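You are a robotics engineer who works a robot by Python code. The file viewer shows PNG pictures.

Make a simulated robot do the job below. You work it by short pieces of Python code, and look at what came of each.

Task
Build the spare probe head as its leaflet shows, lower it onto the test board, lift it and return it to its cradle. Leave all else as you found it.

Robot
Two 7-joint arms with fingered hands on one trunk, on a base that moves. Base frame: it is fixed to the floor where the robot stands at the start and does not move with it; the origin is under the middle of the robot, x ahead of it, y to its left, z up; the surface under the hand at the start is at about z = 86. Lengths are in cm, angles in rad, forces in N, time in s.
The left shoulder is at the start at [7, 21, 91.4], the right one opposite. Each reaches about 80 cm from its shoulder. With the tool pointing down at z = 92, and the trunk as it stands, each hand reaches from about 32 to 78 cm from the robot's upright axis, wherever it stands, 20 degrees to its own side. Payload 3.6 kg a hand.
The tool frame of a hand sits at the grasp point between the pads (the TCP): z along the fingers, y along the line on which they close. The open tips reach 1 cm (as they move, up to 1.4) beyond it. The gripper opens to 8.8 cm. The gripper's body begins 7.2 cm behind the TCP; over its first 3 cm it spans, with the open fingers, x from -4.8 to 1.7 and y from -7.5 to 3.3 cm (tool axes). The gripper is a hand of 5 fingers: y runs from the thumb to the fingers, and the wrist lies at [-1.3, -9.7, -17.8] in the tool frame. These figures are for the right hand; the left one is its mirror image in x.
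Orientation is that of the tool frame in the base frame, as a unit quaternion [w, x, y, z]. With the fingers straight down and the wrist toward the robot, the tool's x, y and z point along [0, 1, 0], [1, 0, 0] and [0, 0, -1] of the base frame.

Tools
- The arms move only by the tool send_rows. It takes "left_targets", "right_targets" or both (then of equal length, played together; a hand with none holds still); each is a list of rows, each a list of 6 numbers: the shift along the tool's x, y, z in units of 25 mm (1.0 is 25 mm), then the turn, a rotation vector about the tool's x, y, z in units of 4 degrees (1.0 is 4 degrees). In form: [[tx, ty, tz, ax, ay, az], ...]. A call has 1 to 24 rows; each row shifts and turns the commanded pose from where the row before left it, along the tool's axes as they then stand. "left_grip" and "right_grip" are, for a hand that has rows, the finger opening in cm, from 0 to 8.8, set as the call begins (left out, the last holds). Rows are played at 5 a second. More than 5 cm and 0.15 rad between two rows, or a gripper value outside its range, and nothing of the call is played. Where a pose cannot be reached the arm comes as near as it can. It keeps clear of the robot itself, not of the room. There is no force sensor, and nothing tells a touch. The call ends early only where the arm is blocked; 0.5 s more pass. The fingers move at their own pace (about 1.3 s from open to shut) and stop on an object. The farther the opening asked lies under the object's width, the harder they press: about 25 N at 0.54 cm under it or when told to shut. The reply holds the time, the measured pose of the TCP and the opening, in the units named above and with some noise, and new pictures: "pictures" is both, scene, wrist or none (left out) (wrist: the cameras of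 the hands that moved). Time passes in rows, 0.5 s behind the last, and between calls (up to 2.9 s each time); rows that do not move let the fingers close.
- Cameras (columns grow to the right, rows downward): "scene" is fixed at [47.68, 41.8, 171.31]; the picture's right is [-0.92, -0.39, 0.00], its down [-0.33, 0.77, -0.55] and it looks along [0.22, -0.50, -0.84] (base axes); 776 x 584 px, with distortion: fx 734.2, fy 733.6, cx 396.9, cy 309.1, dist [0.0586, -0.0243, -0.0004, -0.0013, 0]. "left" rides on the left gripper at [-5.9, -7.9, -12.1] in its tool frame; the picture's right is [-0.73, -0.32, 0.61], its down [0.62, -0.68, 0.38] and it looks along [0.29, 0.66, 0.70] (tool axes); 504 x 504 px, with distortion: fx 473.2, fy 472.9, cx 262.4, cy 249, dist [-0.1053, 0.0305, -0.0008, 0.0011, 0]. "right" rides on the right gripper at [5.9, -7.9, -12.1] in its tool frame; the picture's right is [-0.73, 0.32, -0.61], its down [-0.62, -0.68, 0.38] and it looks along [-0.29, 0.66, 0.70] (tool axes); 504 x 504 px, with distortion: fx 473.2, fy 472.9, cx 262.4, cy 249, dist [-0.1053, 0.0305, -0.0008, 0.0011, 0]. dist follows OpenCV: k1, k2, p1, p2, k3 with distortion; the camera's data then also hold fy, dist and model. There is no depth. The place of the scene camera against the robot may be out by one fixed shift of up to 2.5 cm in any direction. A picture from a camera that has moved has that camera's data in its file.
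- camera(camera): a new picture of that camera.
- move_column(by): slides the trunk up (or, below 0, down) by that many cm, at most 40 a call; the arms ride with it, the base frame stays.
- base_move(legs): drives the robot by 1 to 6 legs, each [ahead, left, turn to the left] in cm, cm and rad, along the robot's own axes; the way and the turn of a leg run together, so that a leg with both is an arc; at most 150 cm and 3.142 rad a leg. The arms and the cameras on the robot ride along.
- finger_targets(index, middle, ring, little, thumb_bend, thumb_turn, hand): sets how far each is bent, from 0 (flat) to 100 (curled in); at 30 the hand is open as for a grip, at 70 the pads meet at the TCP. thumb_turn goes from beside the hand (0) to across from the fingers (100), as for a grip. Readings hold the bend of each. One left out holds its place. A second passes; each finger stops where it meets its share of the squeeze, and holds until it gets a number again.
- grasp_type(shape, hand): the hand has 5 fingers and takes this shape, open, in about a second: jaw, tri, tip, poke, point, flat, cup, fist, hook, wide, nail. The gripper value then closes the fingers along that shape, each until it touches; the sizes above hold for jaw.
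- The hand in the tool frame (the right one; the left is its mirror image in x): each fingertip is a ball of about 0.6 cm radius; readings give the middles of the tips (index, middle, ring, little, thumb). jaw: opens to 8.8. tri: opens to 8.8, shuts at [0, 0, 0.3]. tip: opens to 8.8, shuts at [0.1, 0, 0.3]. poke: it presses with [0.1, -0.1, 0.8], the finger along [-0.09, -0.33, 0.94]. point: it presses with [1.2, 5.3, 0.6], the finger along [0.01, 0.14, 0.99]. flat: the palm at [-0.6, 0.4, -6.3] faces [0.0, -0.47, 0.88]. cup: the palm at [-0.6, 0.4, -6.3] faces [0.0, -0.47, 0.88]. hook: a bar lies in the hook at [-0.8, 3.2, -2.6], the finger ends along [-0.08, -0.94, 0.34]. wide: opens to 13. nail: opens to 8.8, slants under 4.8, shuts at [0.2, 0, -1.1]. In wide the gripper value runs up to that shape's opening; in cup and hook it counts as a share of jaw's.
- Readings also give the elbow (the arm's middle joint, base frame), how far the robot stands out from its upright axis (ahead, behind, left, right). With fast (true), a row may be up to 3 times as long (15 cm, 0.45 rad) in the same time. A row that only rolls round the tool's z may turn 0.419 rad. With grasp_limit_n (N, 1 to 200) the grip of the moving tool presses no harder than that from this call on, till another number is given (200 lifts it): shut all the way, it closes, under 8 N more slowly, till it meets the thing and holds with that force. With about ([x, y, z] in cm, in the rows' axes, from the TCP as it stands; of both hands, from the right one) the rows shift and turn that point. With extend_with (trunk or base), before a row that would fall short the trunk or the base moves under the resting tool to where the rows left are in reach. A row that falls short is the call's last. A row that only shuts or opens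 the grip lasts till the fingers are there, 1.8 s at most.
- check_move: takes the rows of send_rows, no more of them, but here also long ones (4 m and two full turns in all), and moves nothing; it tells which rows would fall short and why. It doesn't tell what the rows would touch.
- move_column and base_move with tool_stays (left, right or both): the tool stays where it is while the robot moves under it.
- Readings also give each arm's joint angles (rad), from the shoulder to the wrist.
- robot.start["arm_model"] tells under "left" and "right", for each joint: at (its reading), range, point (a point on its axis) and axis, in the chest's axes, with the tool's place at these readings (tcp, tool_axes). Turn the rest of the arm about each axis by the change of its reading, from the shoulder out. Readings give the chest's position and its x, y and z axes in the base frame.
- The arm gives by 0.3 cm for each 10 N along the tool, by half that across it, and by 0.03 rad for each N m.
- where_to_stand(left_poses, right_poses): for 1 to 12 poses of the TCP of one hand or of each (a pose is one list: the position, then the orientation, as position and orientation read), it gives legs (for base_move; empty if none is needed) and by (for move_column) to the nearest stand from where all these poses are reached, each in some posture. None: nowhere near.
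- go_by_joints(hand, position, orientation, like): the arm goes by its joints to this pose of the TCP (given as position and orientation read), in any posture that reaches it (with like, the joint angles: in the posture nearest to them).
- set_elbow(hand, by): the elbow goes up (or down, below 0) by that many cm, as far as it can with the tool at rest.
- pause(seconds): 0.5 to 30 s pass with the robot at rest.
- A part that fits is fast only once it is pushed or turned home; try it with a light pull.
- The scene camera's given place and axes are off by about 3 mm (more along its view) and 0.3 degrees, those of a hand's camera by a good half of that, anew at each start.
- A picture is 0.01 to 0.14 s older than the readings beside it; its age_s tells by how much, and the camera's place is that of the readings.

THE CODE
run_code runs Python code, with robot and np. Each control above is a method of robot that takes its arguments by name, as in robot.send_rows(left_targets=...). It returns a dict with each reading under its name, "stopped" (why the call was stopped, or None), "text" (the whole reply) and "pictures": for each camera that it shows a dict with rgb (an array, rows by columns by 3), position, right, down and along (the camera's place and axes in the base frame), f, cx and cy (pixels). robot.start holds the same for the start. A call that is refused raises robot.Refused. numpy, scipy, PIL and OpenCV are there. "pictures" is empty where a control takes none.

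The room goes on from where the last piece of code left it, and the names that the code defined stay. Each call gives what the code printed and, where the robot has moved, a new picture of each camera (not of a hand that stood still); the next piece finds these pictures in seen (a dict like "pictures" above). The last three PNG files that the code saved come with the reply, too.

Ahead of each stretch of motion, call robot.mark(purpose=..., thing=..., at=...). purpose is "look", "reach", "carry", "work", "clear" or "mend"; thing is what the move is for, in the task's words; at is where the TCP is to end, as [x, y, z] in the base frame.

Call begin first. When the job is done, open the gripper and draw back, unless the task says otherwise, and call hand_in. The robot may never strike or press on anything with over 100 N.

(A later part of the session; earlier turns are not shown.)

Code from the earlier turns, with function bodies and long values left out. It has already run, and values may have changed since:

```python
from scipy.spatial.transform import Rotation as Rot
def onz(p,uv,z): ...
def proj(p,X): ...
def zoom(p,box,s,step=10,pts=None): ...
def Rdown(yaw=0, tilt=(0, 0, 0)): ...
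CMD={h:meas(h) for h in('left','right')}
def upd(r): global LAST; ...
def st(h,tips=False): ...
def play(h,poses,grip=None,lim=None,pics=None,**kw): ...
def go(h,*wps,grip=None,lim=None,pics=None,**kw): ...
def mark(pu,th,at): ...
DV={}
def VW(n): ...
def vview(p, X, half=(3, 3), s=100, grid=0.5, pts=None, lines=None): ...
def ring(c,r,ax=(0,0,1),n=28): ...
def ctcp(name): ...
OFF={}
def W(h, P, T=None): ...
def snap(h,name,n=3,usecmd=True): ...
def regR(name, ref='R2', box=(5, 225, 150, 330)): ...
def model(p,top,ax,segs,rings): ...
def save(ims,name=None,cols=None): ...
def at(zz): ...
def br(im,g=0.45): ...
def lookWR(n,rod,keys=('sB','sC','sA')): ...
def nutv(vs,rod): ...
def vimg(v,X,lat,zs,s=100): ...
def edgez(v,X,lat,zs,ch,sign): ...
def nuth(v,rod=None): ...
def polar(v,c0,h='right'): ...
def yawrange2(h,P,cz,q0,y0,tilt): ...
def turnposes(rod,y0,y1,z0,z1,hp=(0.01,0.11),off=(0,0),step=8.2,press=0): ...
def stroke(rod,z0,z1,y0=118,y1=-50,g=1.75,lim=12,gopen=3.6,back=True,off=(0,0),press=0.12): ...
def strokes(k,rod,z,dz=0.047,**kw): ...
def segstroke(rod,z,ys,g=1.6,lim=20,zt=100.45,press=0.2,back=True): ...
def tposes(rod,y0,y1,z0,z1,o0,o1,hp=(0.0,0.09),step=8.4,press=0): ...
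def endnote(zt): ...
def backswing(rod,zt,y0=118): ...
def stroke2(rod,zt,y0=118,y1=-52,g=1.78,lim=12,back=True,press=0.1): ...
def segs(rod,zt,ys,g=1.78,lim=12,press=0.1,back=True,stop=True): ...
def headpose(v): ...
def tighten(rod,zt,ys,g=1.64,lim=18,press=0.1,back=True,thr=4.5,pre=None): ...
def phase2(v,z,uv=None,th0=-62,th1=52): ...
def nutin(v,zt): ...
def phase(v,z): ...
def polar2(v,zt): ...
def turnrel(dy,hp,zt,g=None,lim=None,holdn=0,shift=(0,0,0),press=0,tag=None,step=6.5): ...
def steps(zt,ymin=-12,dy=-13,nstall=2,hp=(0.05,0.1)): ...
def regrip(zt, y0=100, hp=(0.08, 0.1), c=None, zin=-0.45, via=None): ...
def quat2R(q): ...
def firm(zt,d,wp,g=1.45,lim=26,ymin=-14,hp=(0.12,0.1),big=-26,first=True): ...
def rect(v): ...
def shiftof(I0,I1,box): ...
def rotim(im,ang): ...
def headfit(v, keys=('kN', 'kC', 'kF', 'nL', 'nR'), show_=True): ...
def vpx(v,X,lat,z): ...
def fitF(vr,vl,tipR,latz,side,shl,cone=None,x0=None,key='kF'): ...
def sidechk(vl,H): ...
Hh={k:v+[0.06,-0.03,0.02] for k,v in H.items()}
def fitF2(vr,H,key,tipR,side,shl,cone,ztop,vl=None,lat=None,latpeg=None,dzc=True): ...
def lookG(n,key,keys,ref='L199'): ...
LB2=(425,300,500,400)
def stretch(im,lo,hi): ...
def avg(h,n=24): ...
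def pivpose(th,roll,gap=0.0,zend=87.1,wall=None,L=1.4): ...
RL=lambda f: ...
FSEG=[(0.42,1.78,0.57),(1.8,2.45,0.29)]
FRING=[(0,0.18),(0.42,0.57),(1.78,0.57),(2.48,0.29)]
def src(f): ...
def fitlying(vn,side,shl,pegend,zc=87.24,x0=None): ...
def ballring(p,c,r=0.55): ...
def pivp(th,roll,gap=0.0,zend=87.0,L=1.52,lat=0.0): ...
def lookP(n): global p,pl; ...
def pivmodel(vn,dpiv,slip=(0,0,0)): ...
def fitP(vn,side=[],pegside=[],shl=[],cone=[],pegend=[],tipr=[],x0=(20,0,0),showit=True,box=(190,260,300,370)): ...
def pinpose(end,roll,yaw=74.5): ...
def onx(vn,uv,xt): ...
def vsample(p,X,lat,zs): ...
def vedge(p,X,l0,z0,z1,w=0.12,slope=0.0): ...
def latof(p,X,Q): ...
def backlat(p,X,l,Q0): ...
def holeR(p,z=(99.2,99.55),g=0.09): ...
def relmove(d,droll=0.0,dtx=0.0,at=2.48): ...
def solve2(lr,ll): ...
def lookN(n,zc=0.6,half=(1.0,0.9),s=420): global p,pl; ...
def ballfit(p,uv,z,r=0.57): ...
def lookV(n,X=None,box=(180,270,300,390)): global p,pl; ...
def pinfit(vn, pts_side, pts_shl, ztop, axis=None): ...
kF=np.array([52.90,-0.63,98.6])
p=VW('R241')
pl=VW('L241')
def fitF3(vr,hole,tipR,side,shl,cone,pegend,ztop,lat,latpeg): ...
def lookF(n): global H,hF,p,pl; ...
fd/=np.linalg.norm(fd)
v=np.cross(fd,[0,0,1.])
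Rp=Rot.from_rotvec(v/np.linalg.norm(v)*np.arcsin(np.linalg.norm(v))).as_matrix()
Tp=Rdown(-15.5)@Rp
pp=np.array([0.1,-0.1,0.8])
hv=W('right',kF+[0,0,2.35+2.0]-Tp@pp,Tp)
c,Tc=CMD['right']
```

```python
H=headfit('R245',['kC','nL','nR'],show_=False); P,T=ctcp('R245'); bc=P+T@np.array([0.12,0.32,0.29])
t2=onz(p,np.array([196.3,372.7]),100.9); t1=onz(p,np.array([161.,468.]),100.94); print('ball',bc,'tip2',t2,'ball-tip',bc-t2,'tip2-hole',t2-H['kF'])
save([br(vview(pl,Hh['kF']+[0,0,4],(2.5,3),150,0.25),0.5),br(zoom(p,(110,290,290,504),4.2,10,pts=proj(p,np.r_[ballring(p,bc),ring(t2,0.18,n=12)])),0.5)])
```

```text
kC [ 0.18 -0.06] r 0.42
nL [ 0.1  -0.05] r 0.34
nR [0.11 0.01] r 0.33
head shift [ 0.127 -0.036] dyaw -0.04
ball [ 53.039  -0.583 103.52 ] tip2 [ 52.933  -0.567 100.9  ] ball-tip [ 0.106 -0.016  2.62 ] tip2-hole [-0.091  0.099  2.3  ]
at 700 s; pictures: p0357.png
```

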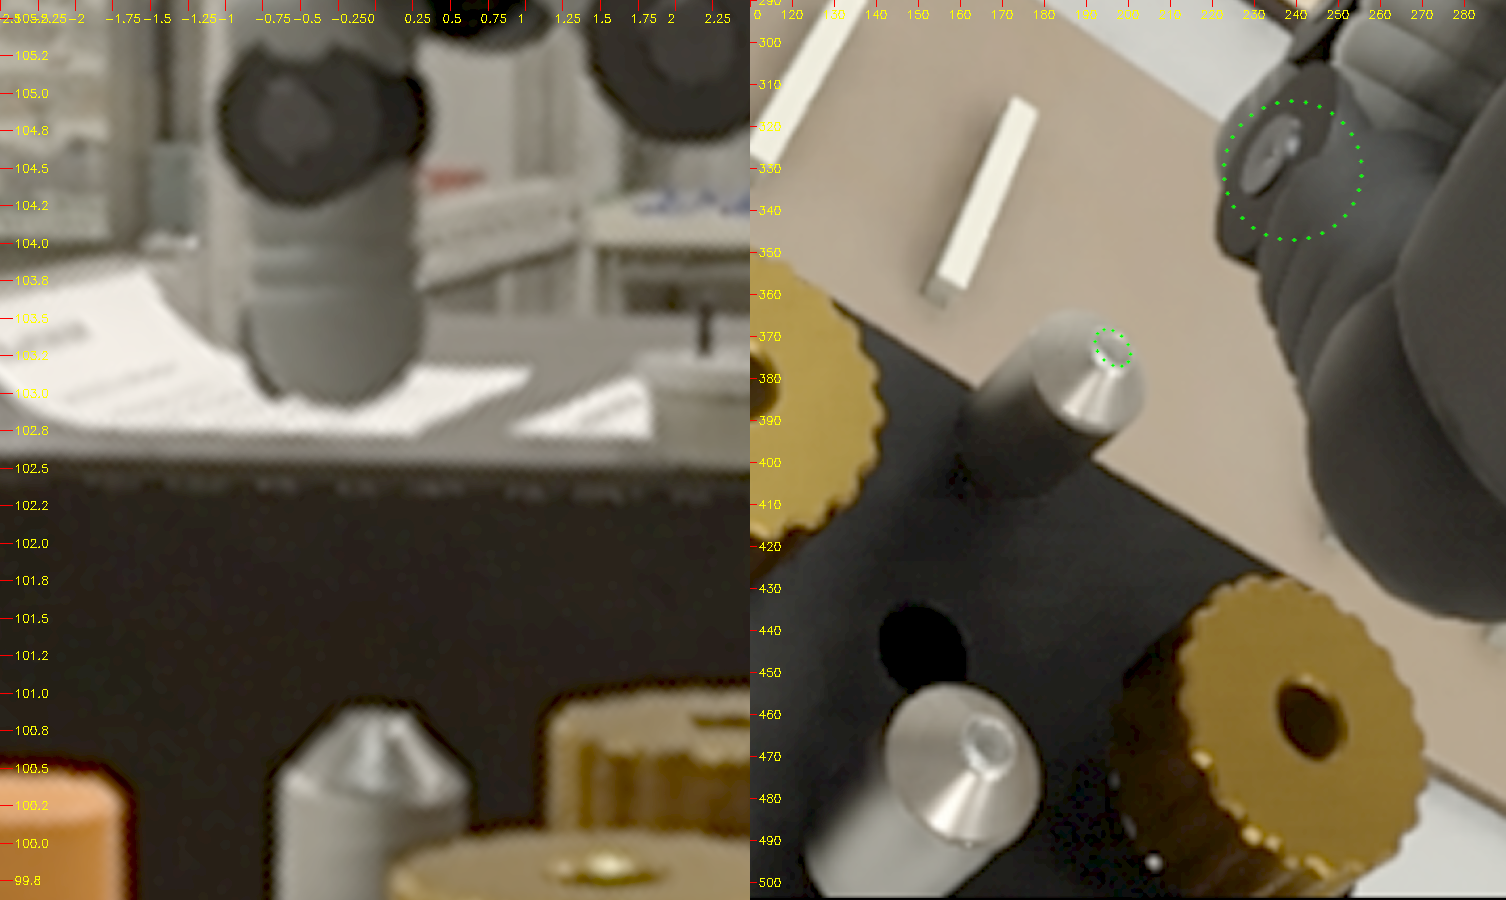

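```python
c,Tc=CMD['right']; cP=c+[-0.24,-0.04,0]
go('right',(cP+[0,0,-1.0],Tc),(cP+[0,0,-2.15],Tc),v=0.8,acc=0.5,blend=0.4); st('right',True)
def lookK(n,key):
    global p,pl
    snap('right',f'R{n}',8); snap('left',f'L{n}',10,usecmd=False); regR(f'L{n}',ref='L199',box=LB2); DV[f'R{n}']=DV['R191'].copy(); p=VW(f'R{n}'); pl=VW(f'L{n}')
    save([br(zoom(p,(170,290,280,400),7.5,10),0.45),br(vview(pl,Hh[key]+[0,0,1.8],(2,2.2),190,0.25),0.45)])
lookK(246,'kF')
```

```text
right t 701.2 p [ 52.51  -0.67 101.61] yaw -16.6 err [-0.242  0.142  0.184] rot [-0.12  0.14 -0.2 ] w 0.0 q [2.429, 0.154, -2.178, 1.979, 1.237, -1.215, 2.159] cz 107.44
  tips [[0.18, 0.0, 0.3], [-0.78, -0.3, -3.79], [-2.1, -0.57, -4.57], [-3.1, -0.72, -5.08], [0.55, -0.28, -3.36]] bend [71.0, 92.0, 95.0, 96.0, 100.0, 100.0]
shift -1.66 -0.03 q 0.96
at 701 s; pictures: scene, right, p0358.png
```

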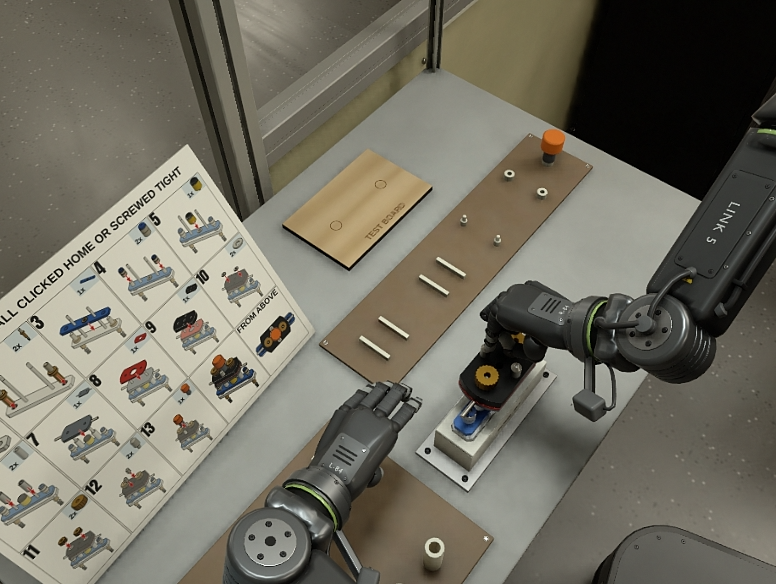

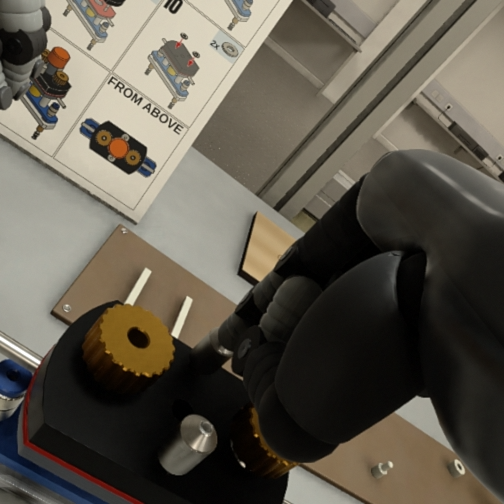

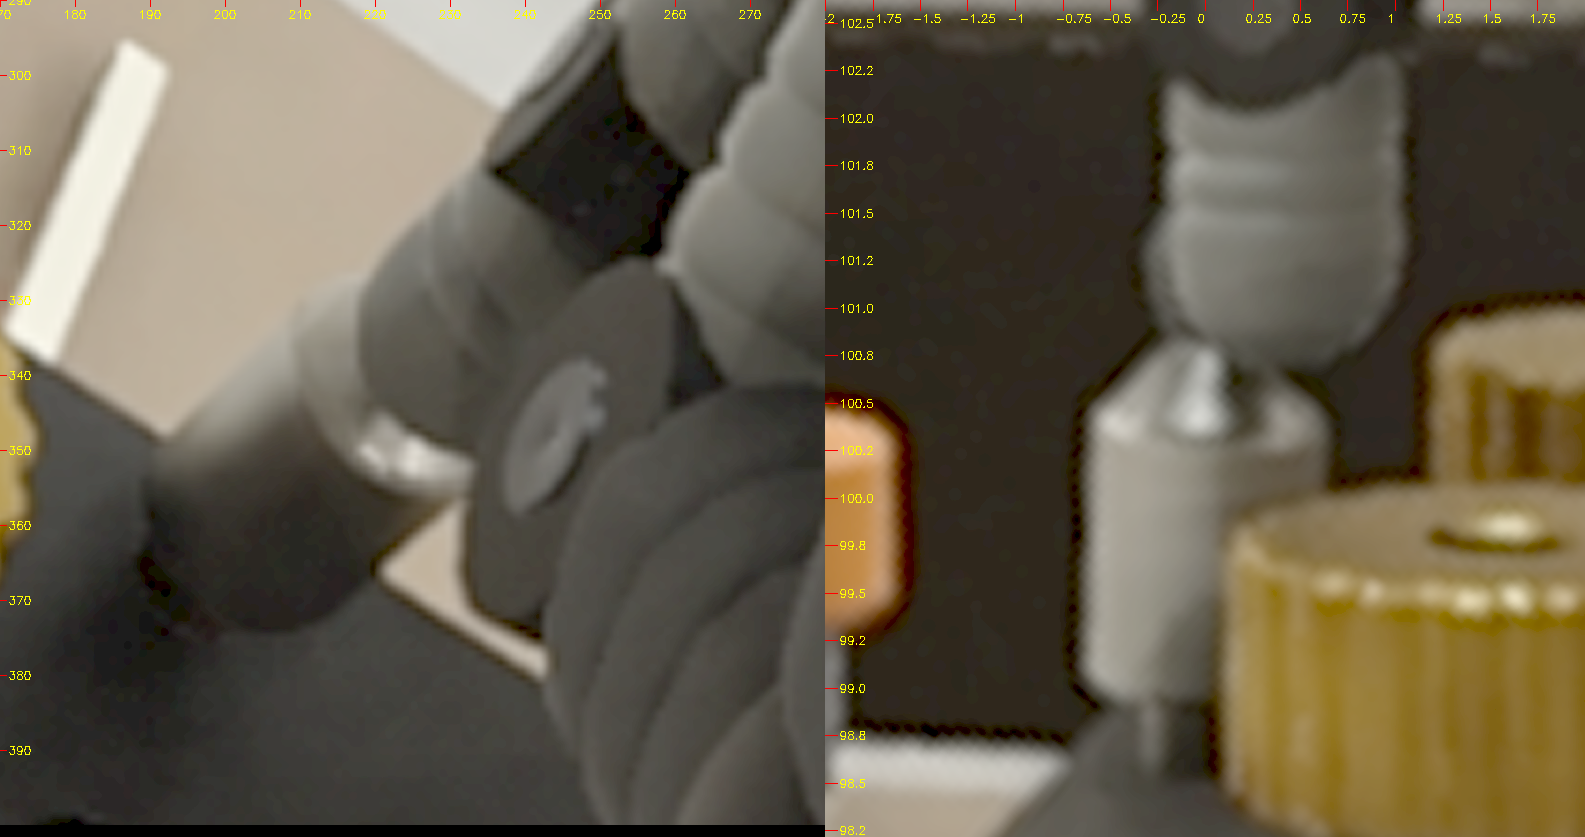

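```python
d2=t2-H['kF']; H=headfit('R246',['kC','nL'],show_=False); P,T=ctcp('R246'); bc=P+T@np.array([0.18,0.0,0.3]); bv=onz(p,np.array([234.3,335.2]),bc[2]); tt=H['kF']+d2; print(bc-tt,bv-tt)
save([br(zoom(p,(170,290,280,400),7.5,10,pts=proj(p,np.r_[ballring(p,bv),model(p,tt,d2,FSEG,FRING)])),0.45)])
```

```text
kC [ 0.15 -0.01] r 0.41
nL [ 0.12 -0.02] r 0.37
head shift [ 0.145 -0.018] dyaw 0.49
[-0.487  0.129  0.379] [-0.402  0.119  0.379]
at 701 s; pictures: p0359.png
```

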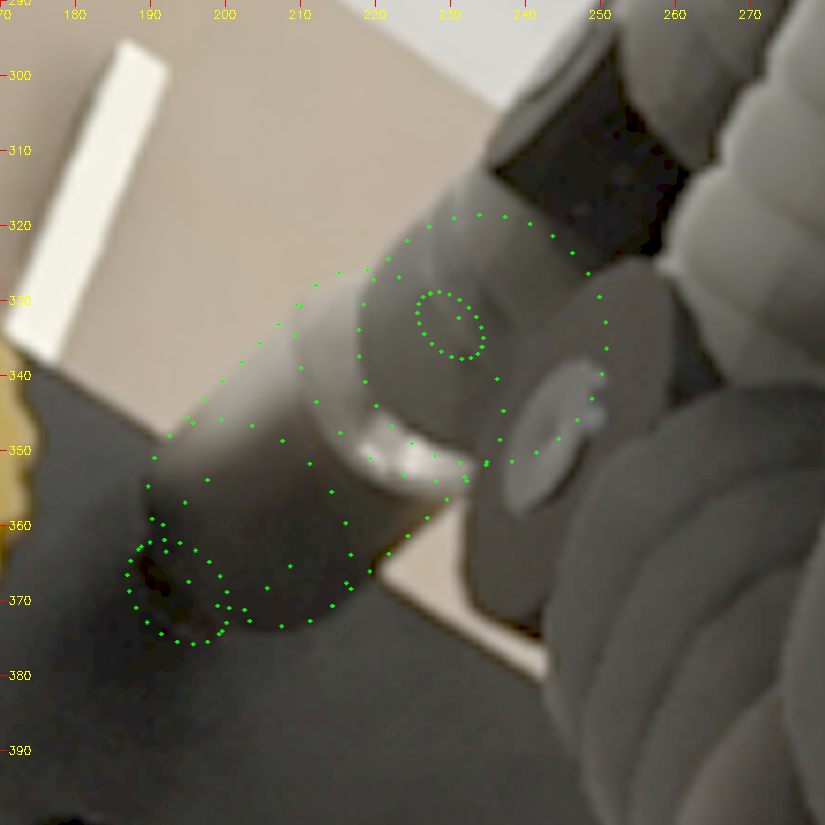

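```python
c,Tc=CMD['right']; cP=c+[0.47,-0.2,0.2]; mark('work','second steel fitting, press home',cP+[0,0,-1.4])
play('right',[(c+[0.05,0,0.35],Tc),(cP+[0,0,0.25],Tc),(cP+[0,0,0.05],Tc),(cP+[0,0,-0.2],Tc),(cP+[0,0,-0.45],Tc),(cP+[0,0,-0.7],Tc)]); st('right',True); lookK(247,'kF')
```

```text
right t 702.9 p [ 52.74  -0.91 101.33] yaw -16.5 err [-0.482  0.102  0.404] rot [-0.08 -0.13 -0.12] w 0.0 q [2.414, 0.159, -2.185, 1.97, 1.22, -1.211, 2.157] cz 107.33
  tips [[0.19, 0.15, 0.27], [-0.78, -0.3, -3.79], [-2.1, -0.57, -4.57], [-3.1, -0.72, -5.08], [0.55, -0.28, -3.36]] bend [71.0, 92.0, 95.0, 96.0, 100.0, 100.0]
shift -2.16 -0.15 q 0.98
at 703 s; pictures: scene, right, p0360.png
```

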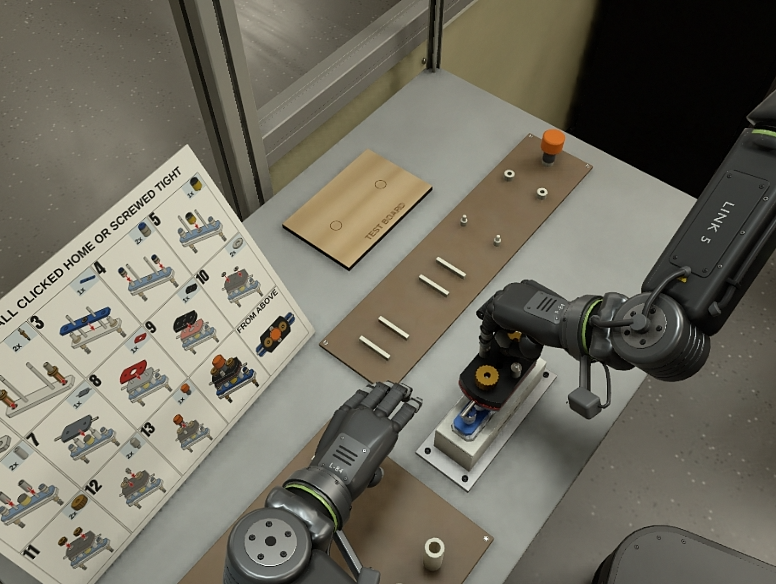

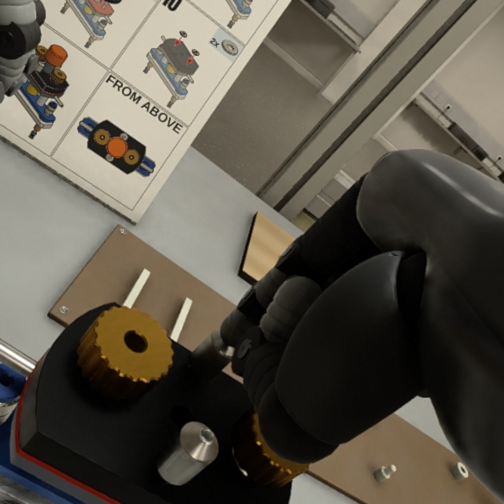

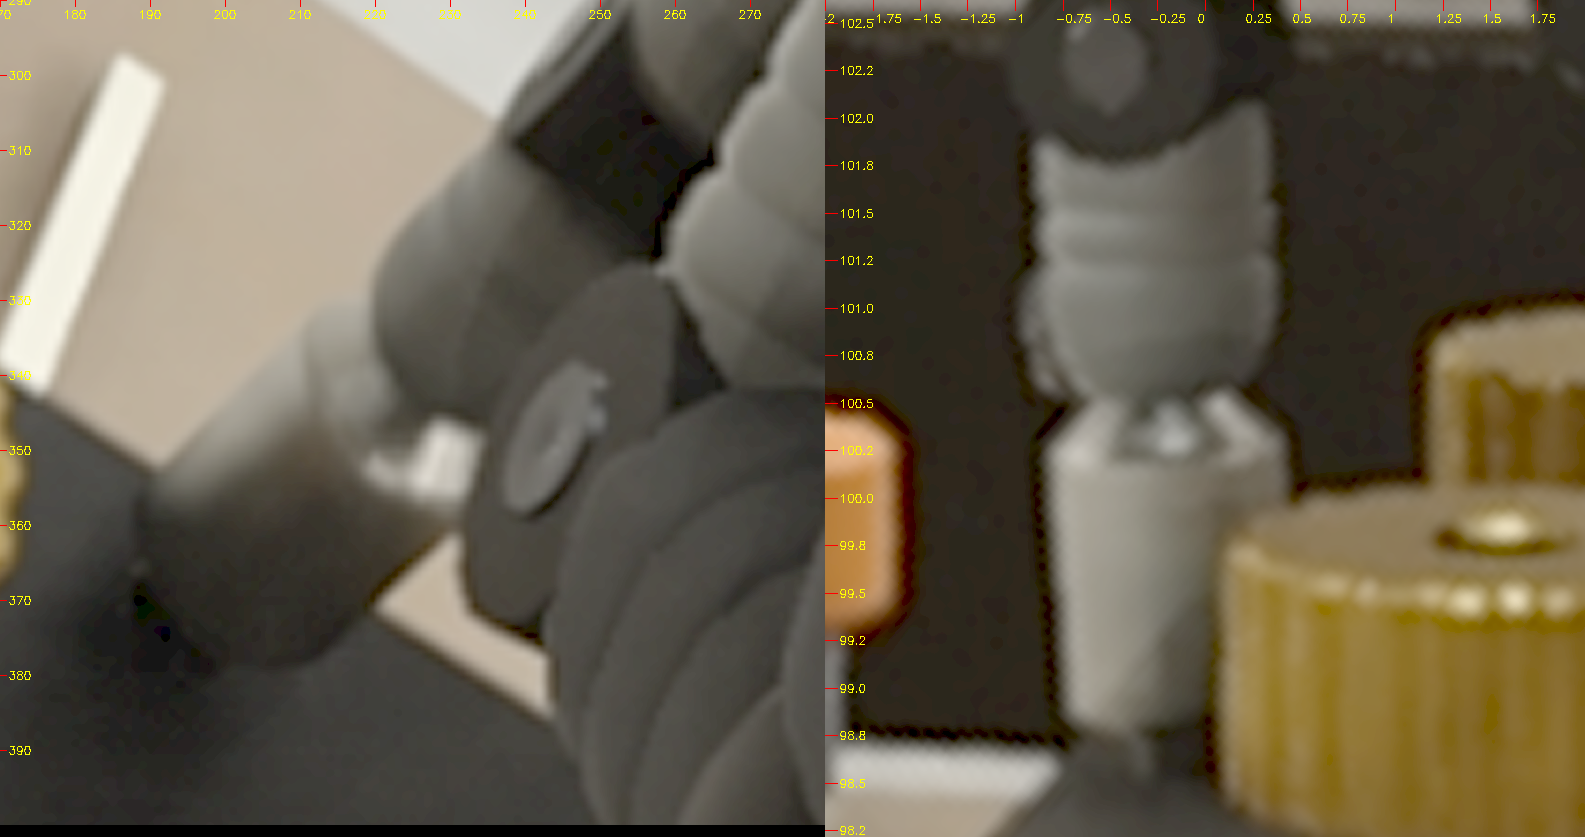

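```python
play('right',[(cP+[-0.1,0,-0.8],Tc),(cP+[-0.17,0,-0.97],Tc),(cP+[-0.2,0,-1.15],Tc),(cP+[-0.2,0,-1.3],Tc)]); st('right',True); lookK(248,'kF')
```

```text
right t 704.0 p [ 52.58  -0.82 100.94] yaw -16.6 err [-0.442  0.192  0.614] rot [ 0.09 -0.13 -0.16] w 0.0 q [2.409, 0.155, -2.185, 1.979, 1.211, -1.215, 2.173] cz 107.32
  tips [[0.19, 0.15, 0.27], [-0.78, -0.3, -3.79], [-2.1, -0.57, -4.57], [-3.1, -0.72, -5.08], [0.55, -0.28, -3.36]] bend [70.0, 92.0, 95.0, 96.0, 100.0, 100.0]
shift -1.67 0.25 q 0.97
at 704 s; pictures: scene, p0361.png
```

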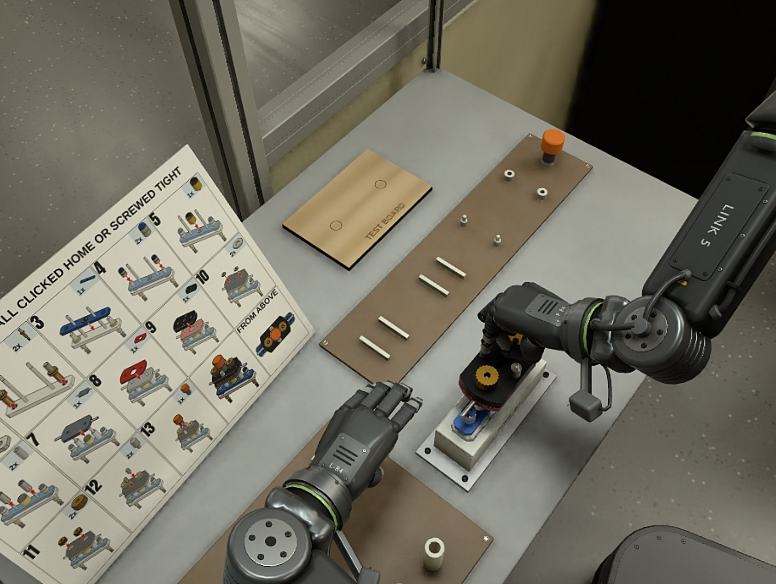

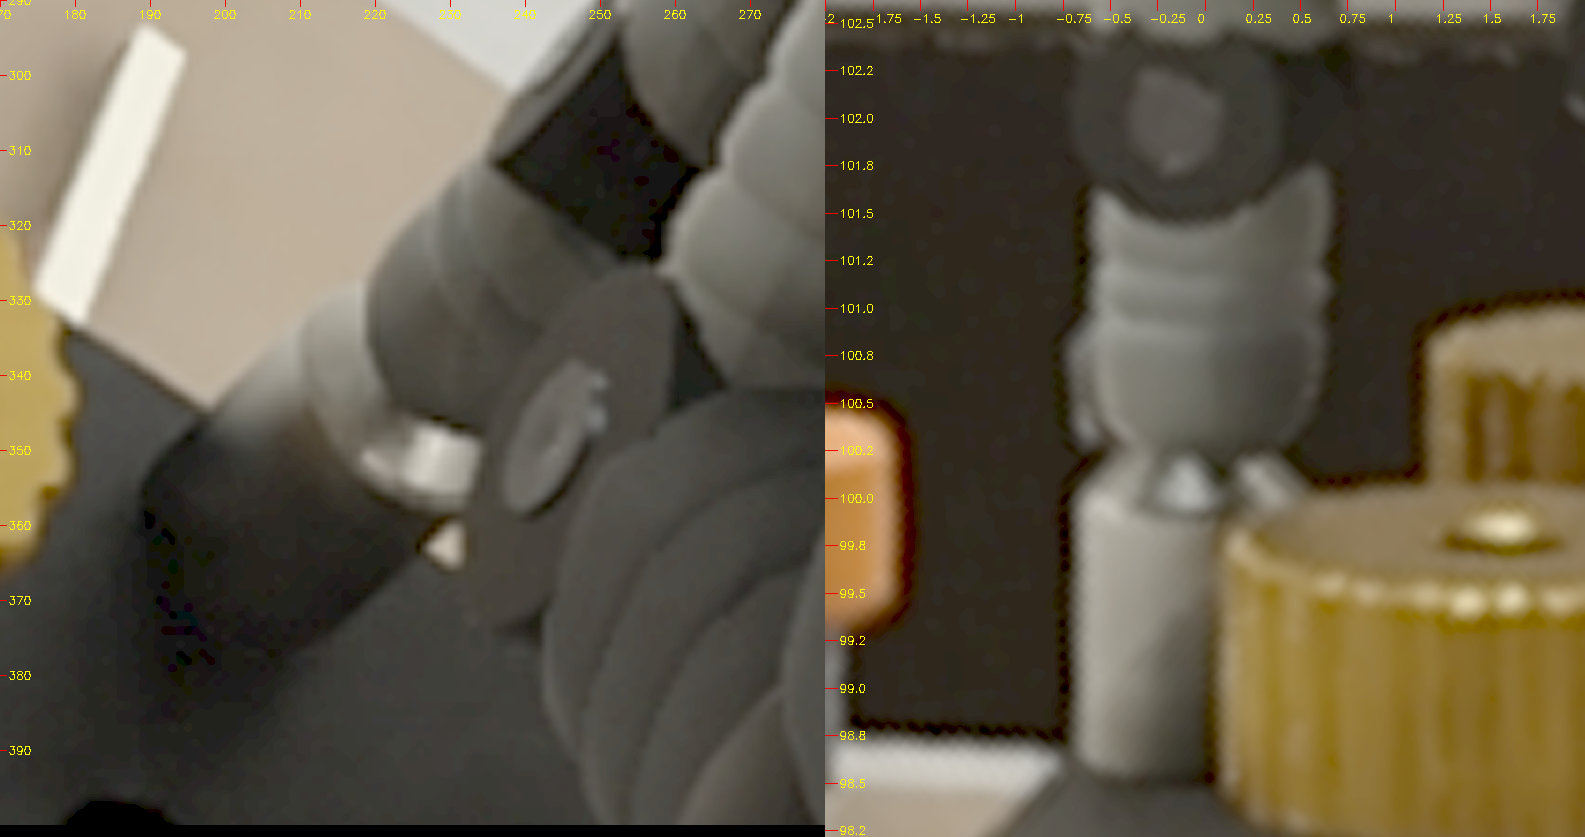

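```python
play('right',[(cP+[-0.18,0,-1.5],Tc),(cP+[-0.17,0,-1.68],Tc),(cP+[-0.16,0,-1.82],Tc)]); st('right',True); lookK(249,'kF')
```

```text
right t 705.0 p [ 52.54  -0.83 100.83] yaw -16.6 err [-0.522  0.182  1.024] rot [ 0.16 -0.66 -0.01] w 0.0 q [2.403, 0.154, -2.189, 1.979, 1.199, -1.216, 2.182] cz 107.41
  tips [[0.19, 0.15, 0.27], [-0.78, -0.3, -3.79], [-2.1, -0.57, -4.57], [-3.1, -0.72, -5.08], [0.49, -0.33, -3.49]] bend [70.0, 92.0, 95.0, 96.0, 100.0, 100.0]
shift -3.07 1.75 q 0.97
at 705 s; pictures: scene, p0362.png
```

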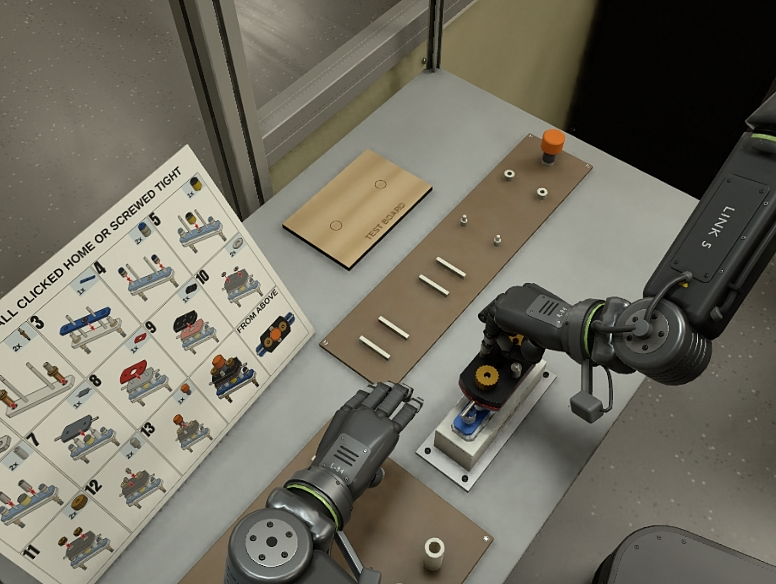

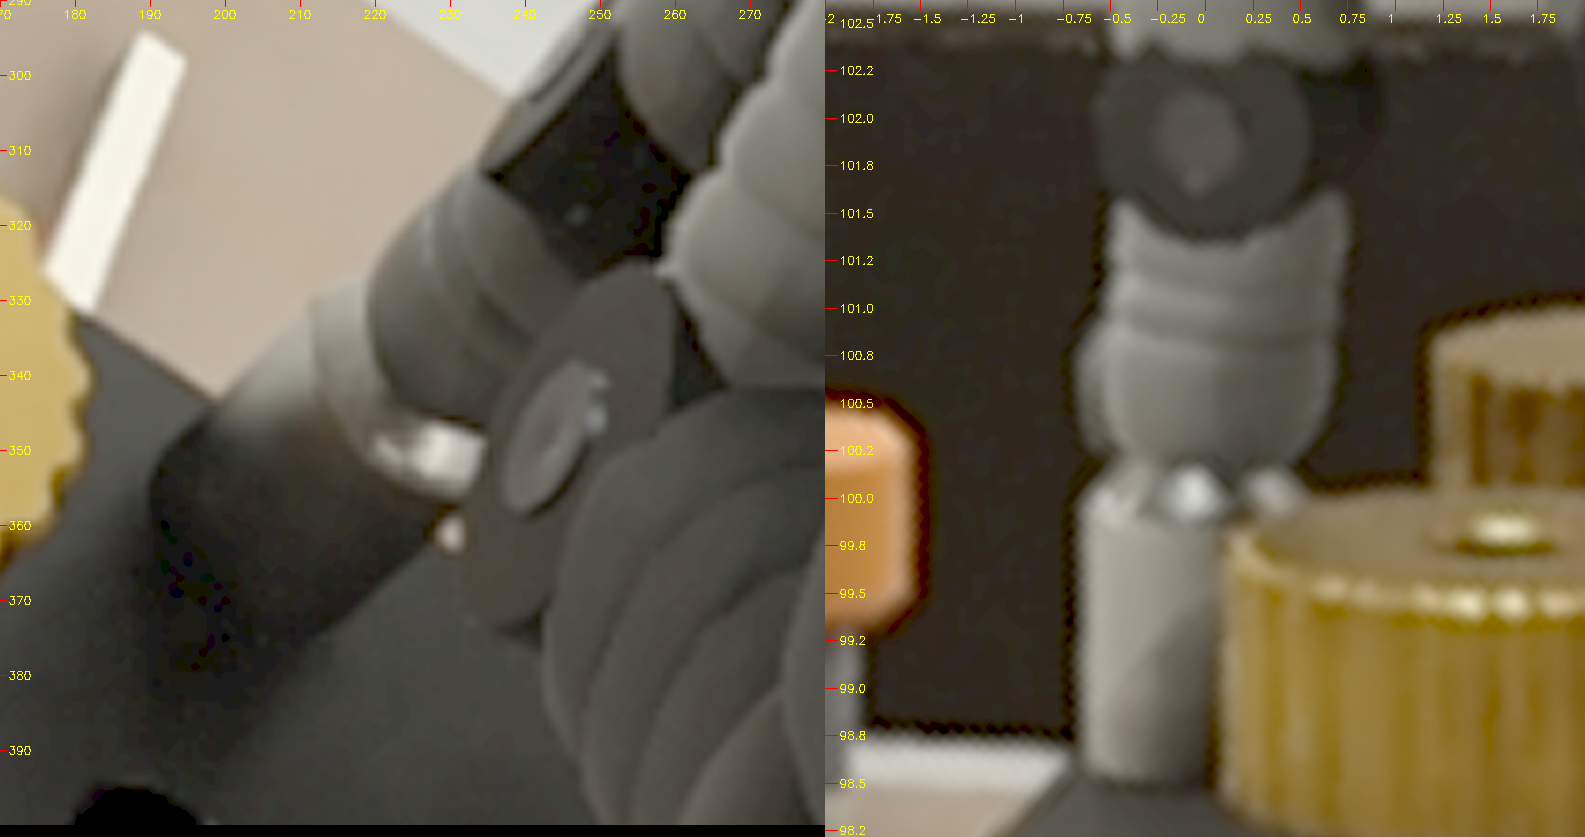

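```python
cF=cP+[-0.16,0,0]; cN=cF+np.array([-3.99,1.106,0.06])
mark('reach','top of the first steel fitting',cN)
go('right',(cF+[0,0,0.9],Tc),(cN+[0,0,0.9],Tc),(cN+[0,0,0.25],Tc),v=1.5,acc=0.8,blend=0.5); st('right',True); lookK(250,'kN')
save([br(vview(VW(v),Hh['kF']+[0,0,1.0],(1.0,1.4),280,0.1),0.4) for v in ('L245','L249','L250')])
```

```text
right t 706.9 p [ 48.65   0.21 102.05] yaw -16.6 err [-0.422  0.116  0.114] rot [-0.05  0.05 -0.19] w 0.0 q [2.475, 0.14, -2.119, 2.073, 1.285, -1.276, 2.227] cz 107.38
  tips [[0.22, -0.02, 0.16], [-0.78, -0.3, -3.79], [-2.1, -0.57, -4.57], [-3.1, -0.72, -5.08], [0.49, -0.33, -3.49]] bend [71.0, 92.0, 95.0, 96.0, 100.0, 100.0]
shift -0.91 -0.76 q 0.96
at 707 s; pictures: scene, right, p0363.png, p0364.png
```

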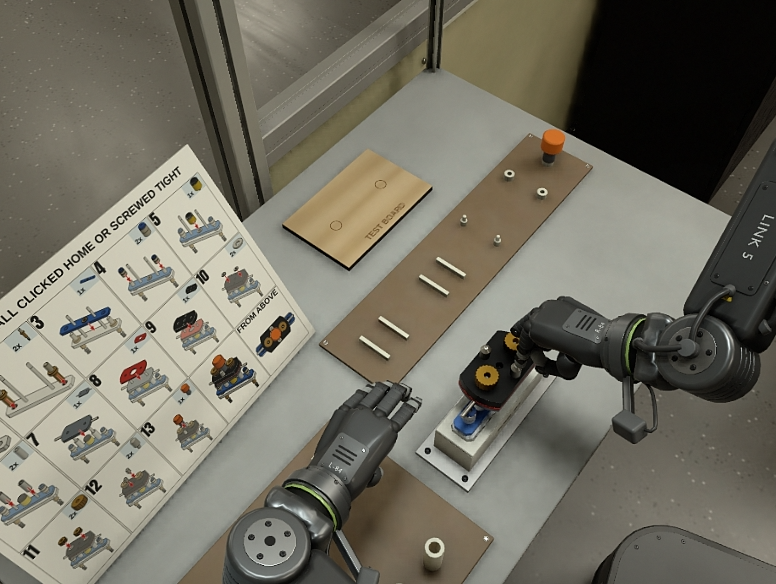

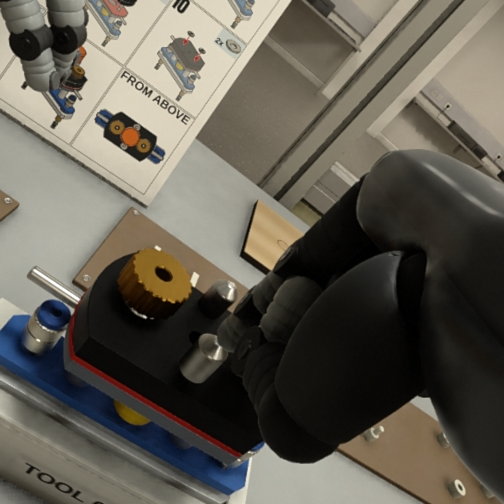

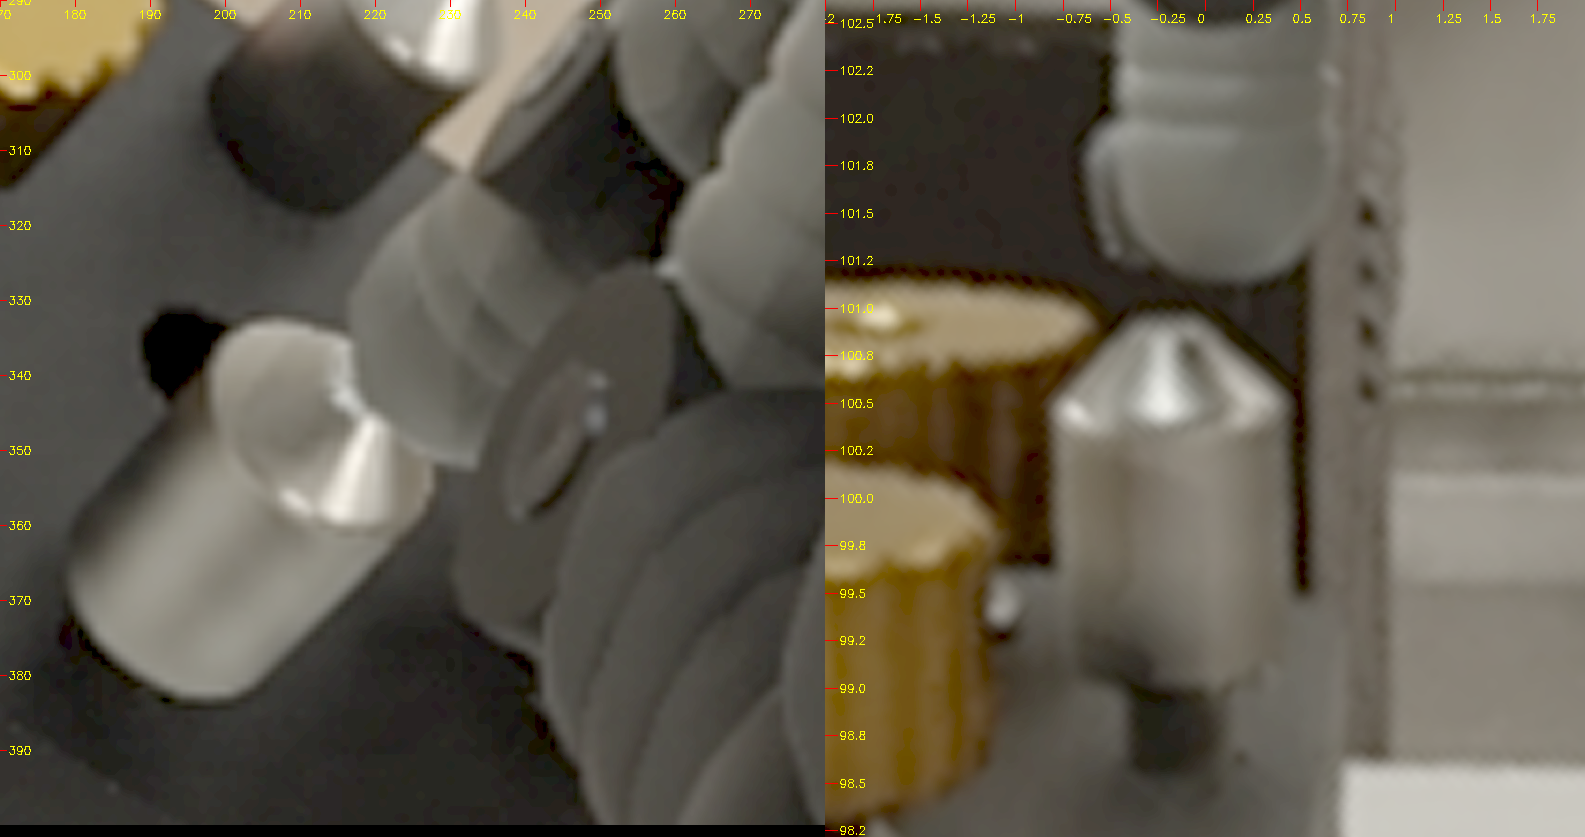

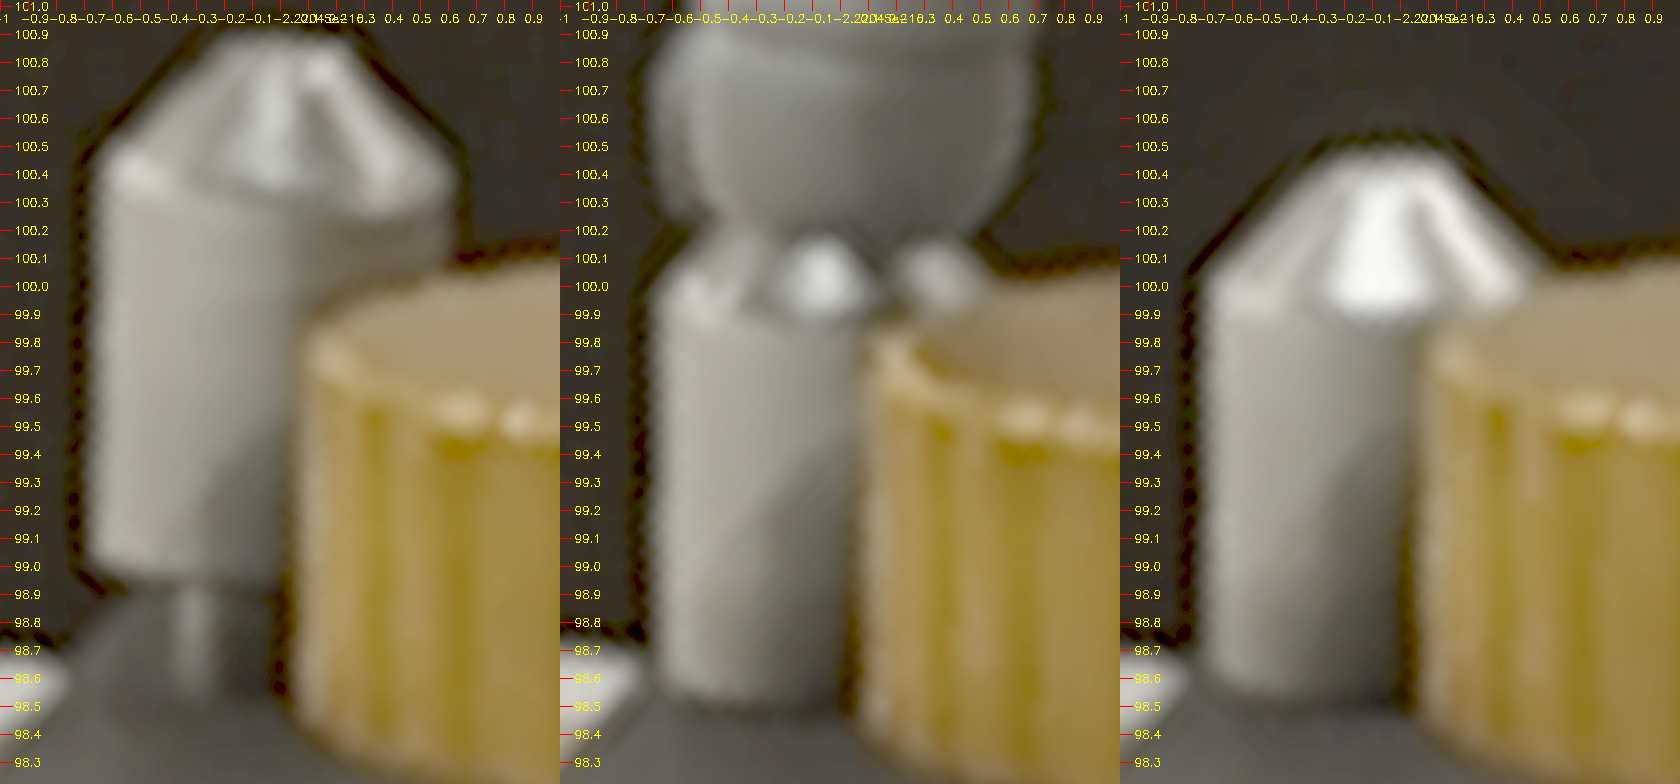

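```python
P,T=ctcp('R250'); bc=P+T@np.array([0.2,0.0,0.25]); bv=onz(p,np.array([232.8,336.3]),101.68); tt=onz(p,np.array([219.3,340.3]),100.94); print(bc,bv,tt,bv-tt)
save([br(zoom(p,(170,290,280,400),7.5,10,pts=proj(p,np.r_[ballring(p,bv),model(p,tt,np.array([0.025,0,1]),FSEG,FRING)])),0.45)])
```

```text
[ 48.757   0.411 101.797] [ 48.85    0.394 101.68 ] [ 49.186   0.414 100.94 ] [-0.336 -0.021  0.74 ]
at 707 s; pictures: p0365.png
```

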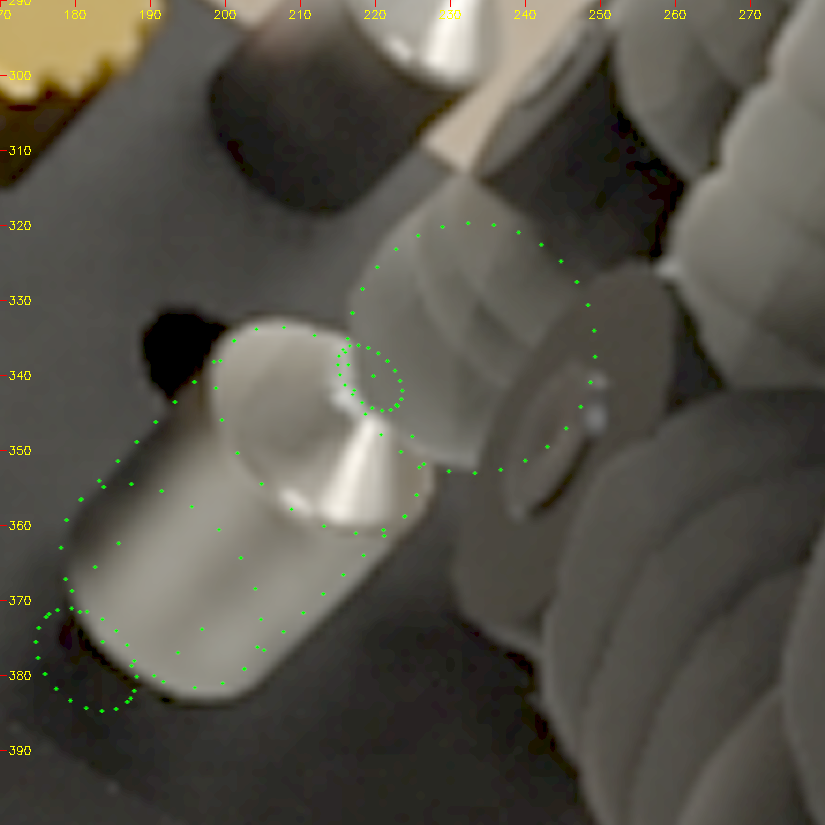

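```python
cN2=cN+[0.17,-0.02,0]; mark('work','first steel fitting, press home',cN2+[0,0,-1.1])
play('right',[(cN2+[0,0,z],Tc) for z in (0.1,-0.15,-0.4,-0.65,-0.9,-1.1)]); st('right',True); lookK(251,'kN')
```

```text
right t 708.7 p [ 48.9    0.4  100.96] yaw -16.7 err [-0.342  0.326  0.374] rot [ 0.03 -0.05 -0.27] w 0.0 q [2.461, 0.12, -2.14, 2.073, 1.262, -1.265, 2.258] cz 107.45
  tips [[0.24, 0.02, 0.33], [-0.78, -0.3, -3.79], [-2.1, -0.57, -4.57], [-3.1, -0.72, -5.08], [0.47, -0.32, -3.42]] bend [71.0, 92.0, 95.0, 96.0, 100.0, 100.0]
shift -1.79 0.06 q 0.97
at 709 s; pictures: scene, right, p0366.png
```

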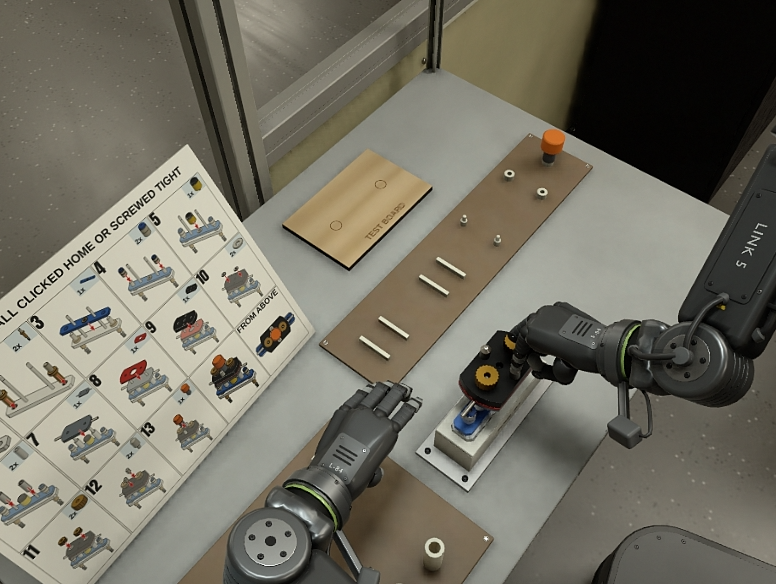

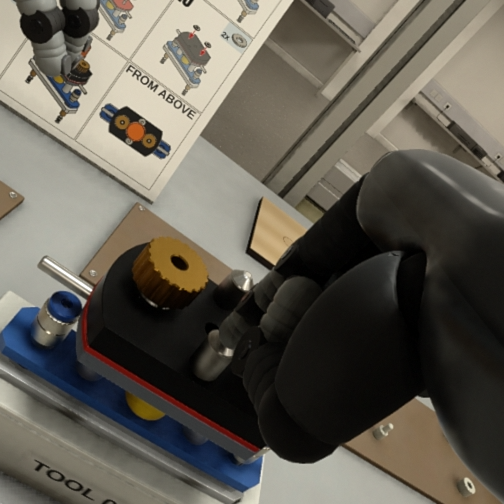

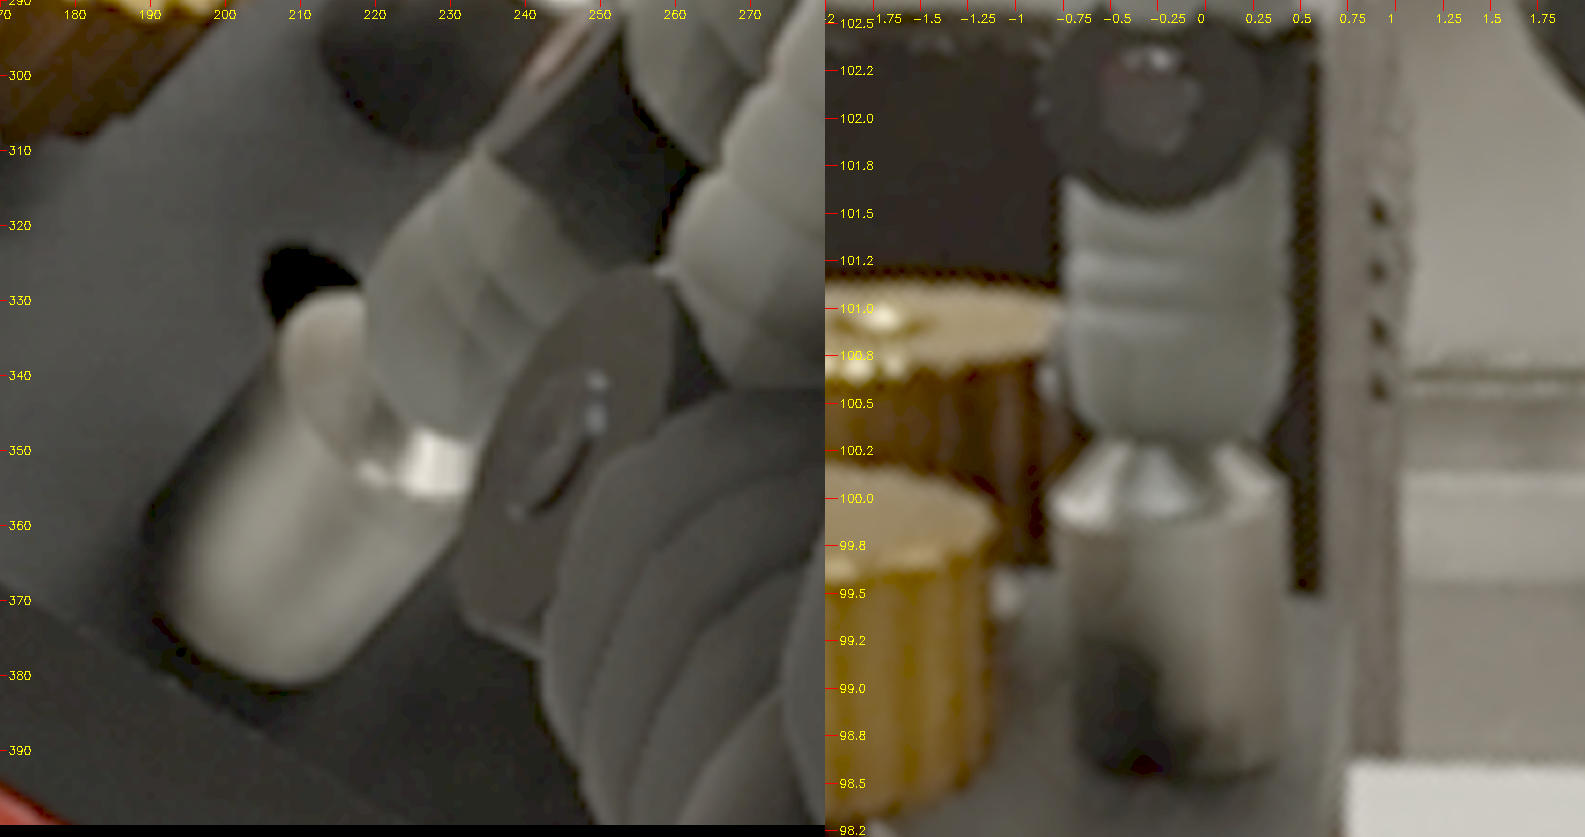

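```python
play('right',[(cN2+[-0.05,-0.04,-1.3],Tc),(cN2+[-0.06,-0.06,-1.52],Tc),(cN2+[-0.05,-0.06,-1.7],Tc),(cN2+[-0.04,-0.06,-1.82],Tc)]); st('right',True); lookK(252,'kN')
```

```text
right t 709.7 p [ 48.73   0.23 100.9 ] yaw -16.7 err [-0.472  0.216  1.034] rot [ 0.21 -0.5  -0.16] w 0.0 q [2.456, 0.119, -2.143, 2.079, 1.25, -1.269, 2.274] cz 107.48
  tips [[0.15, 0.16, 0.34], [-0.78, -0.3, -3.79], [-2.1, -0.57, -4.57], [-3.1, -0.72, -5.08], [0.47, -0.32, -3.42]] bend [70.0, 92.0, 95.0, 96.0, 100.0, 100.0]
shift -2.92 2.73 q 0.95
at 710 s; pictures: scene, p0367.png
```

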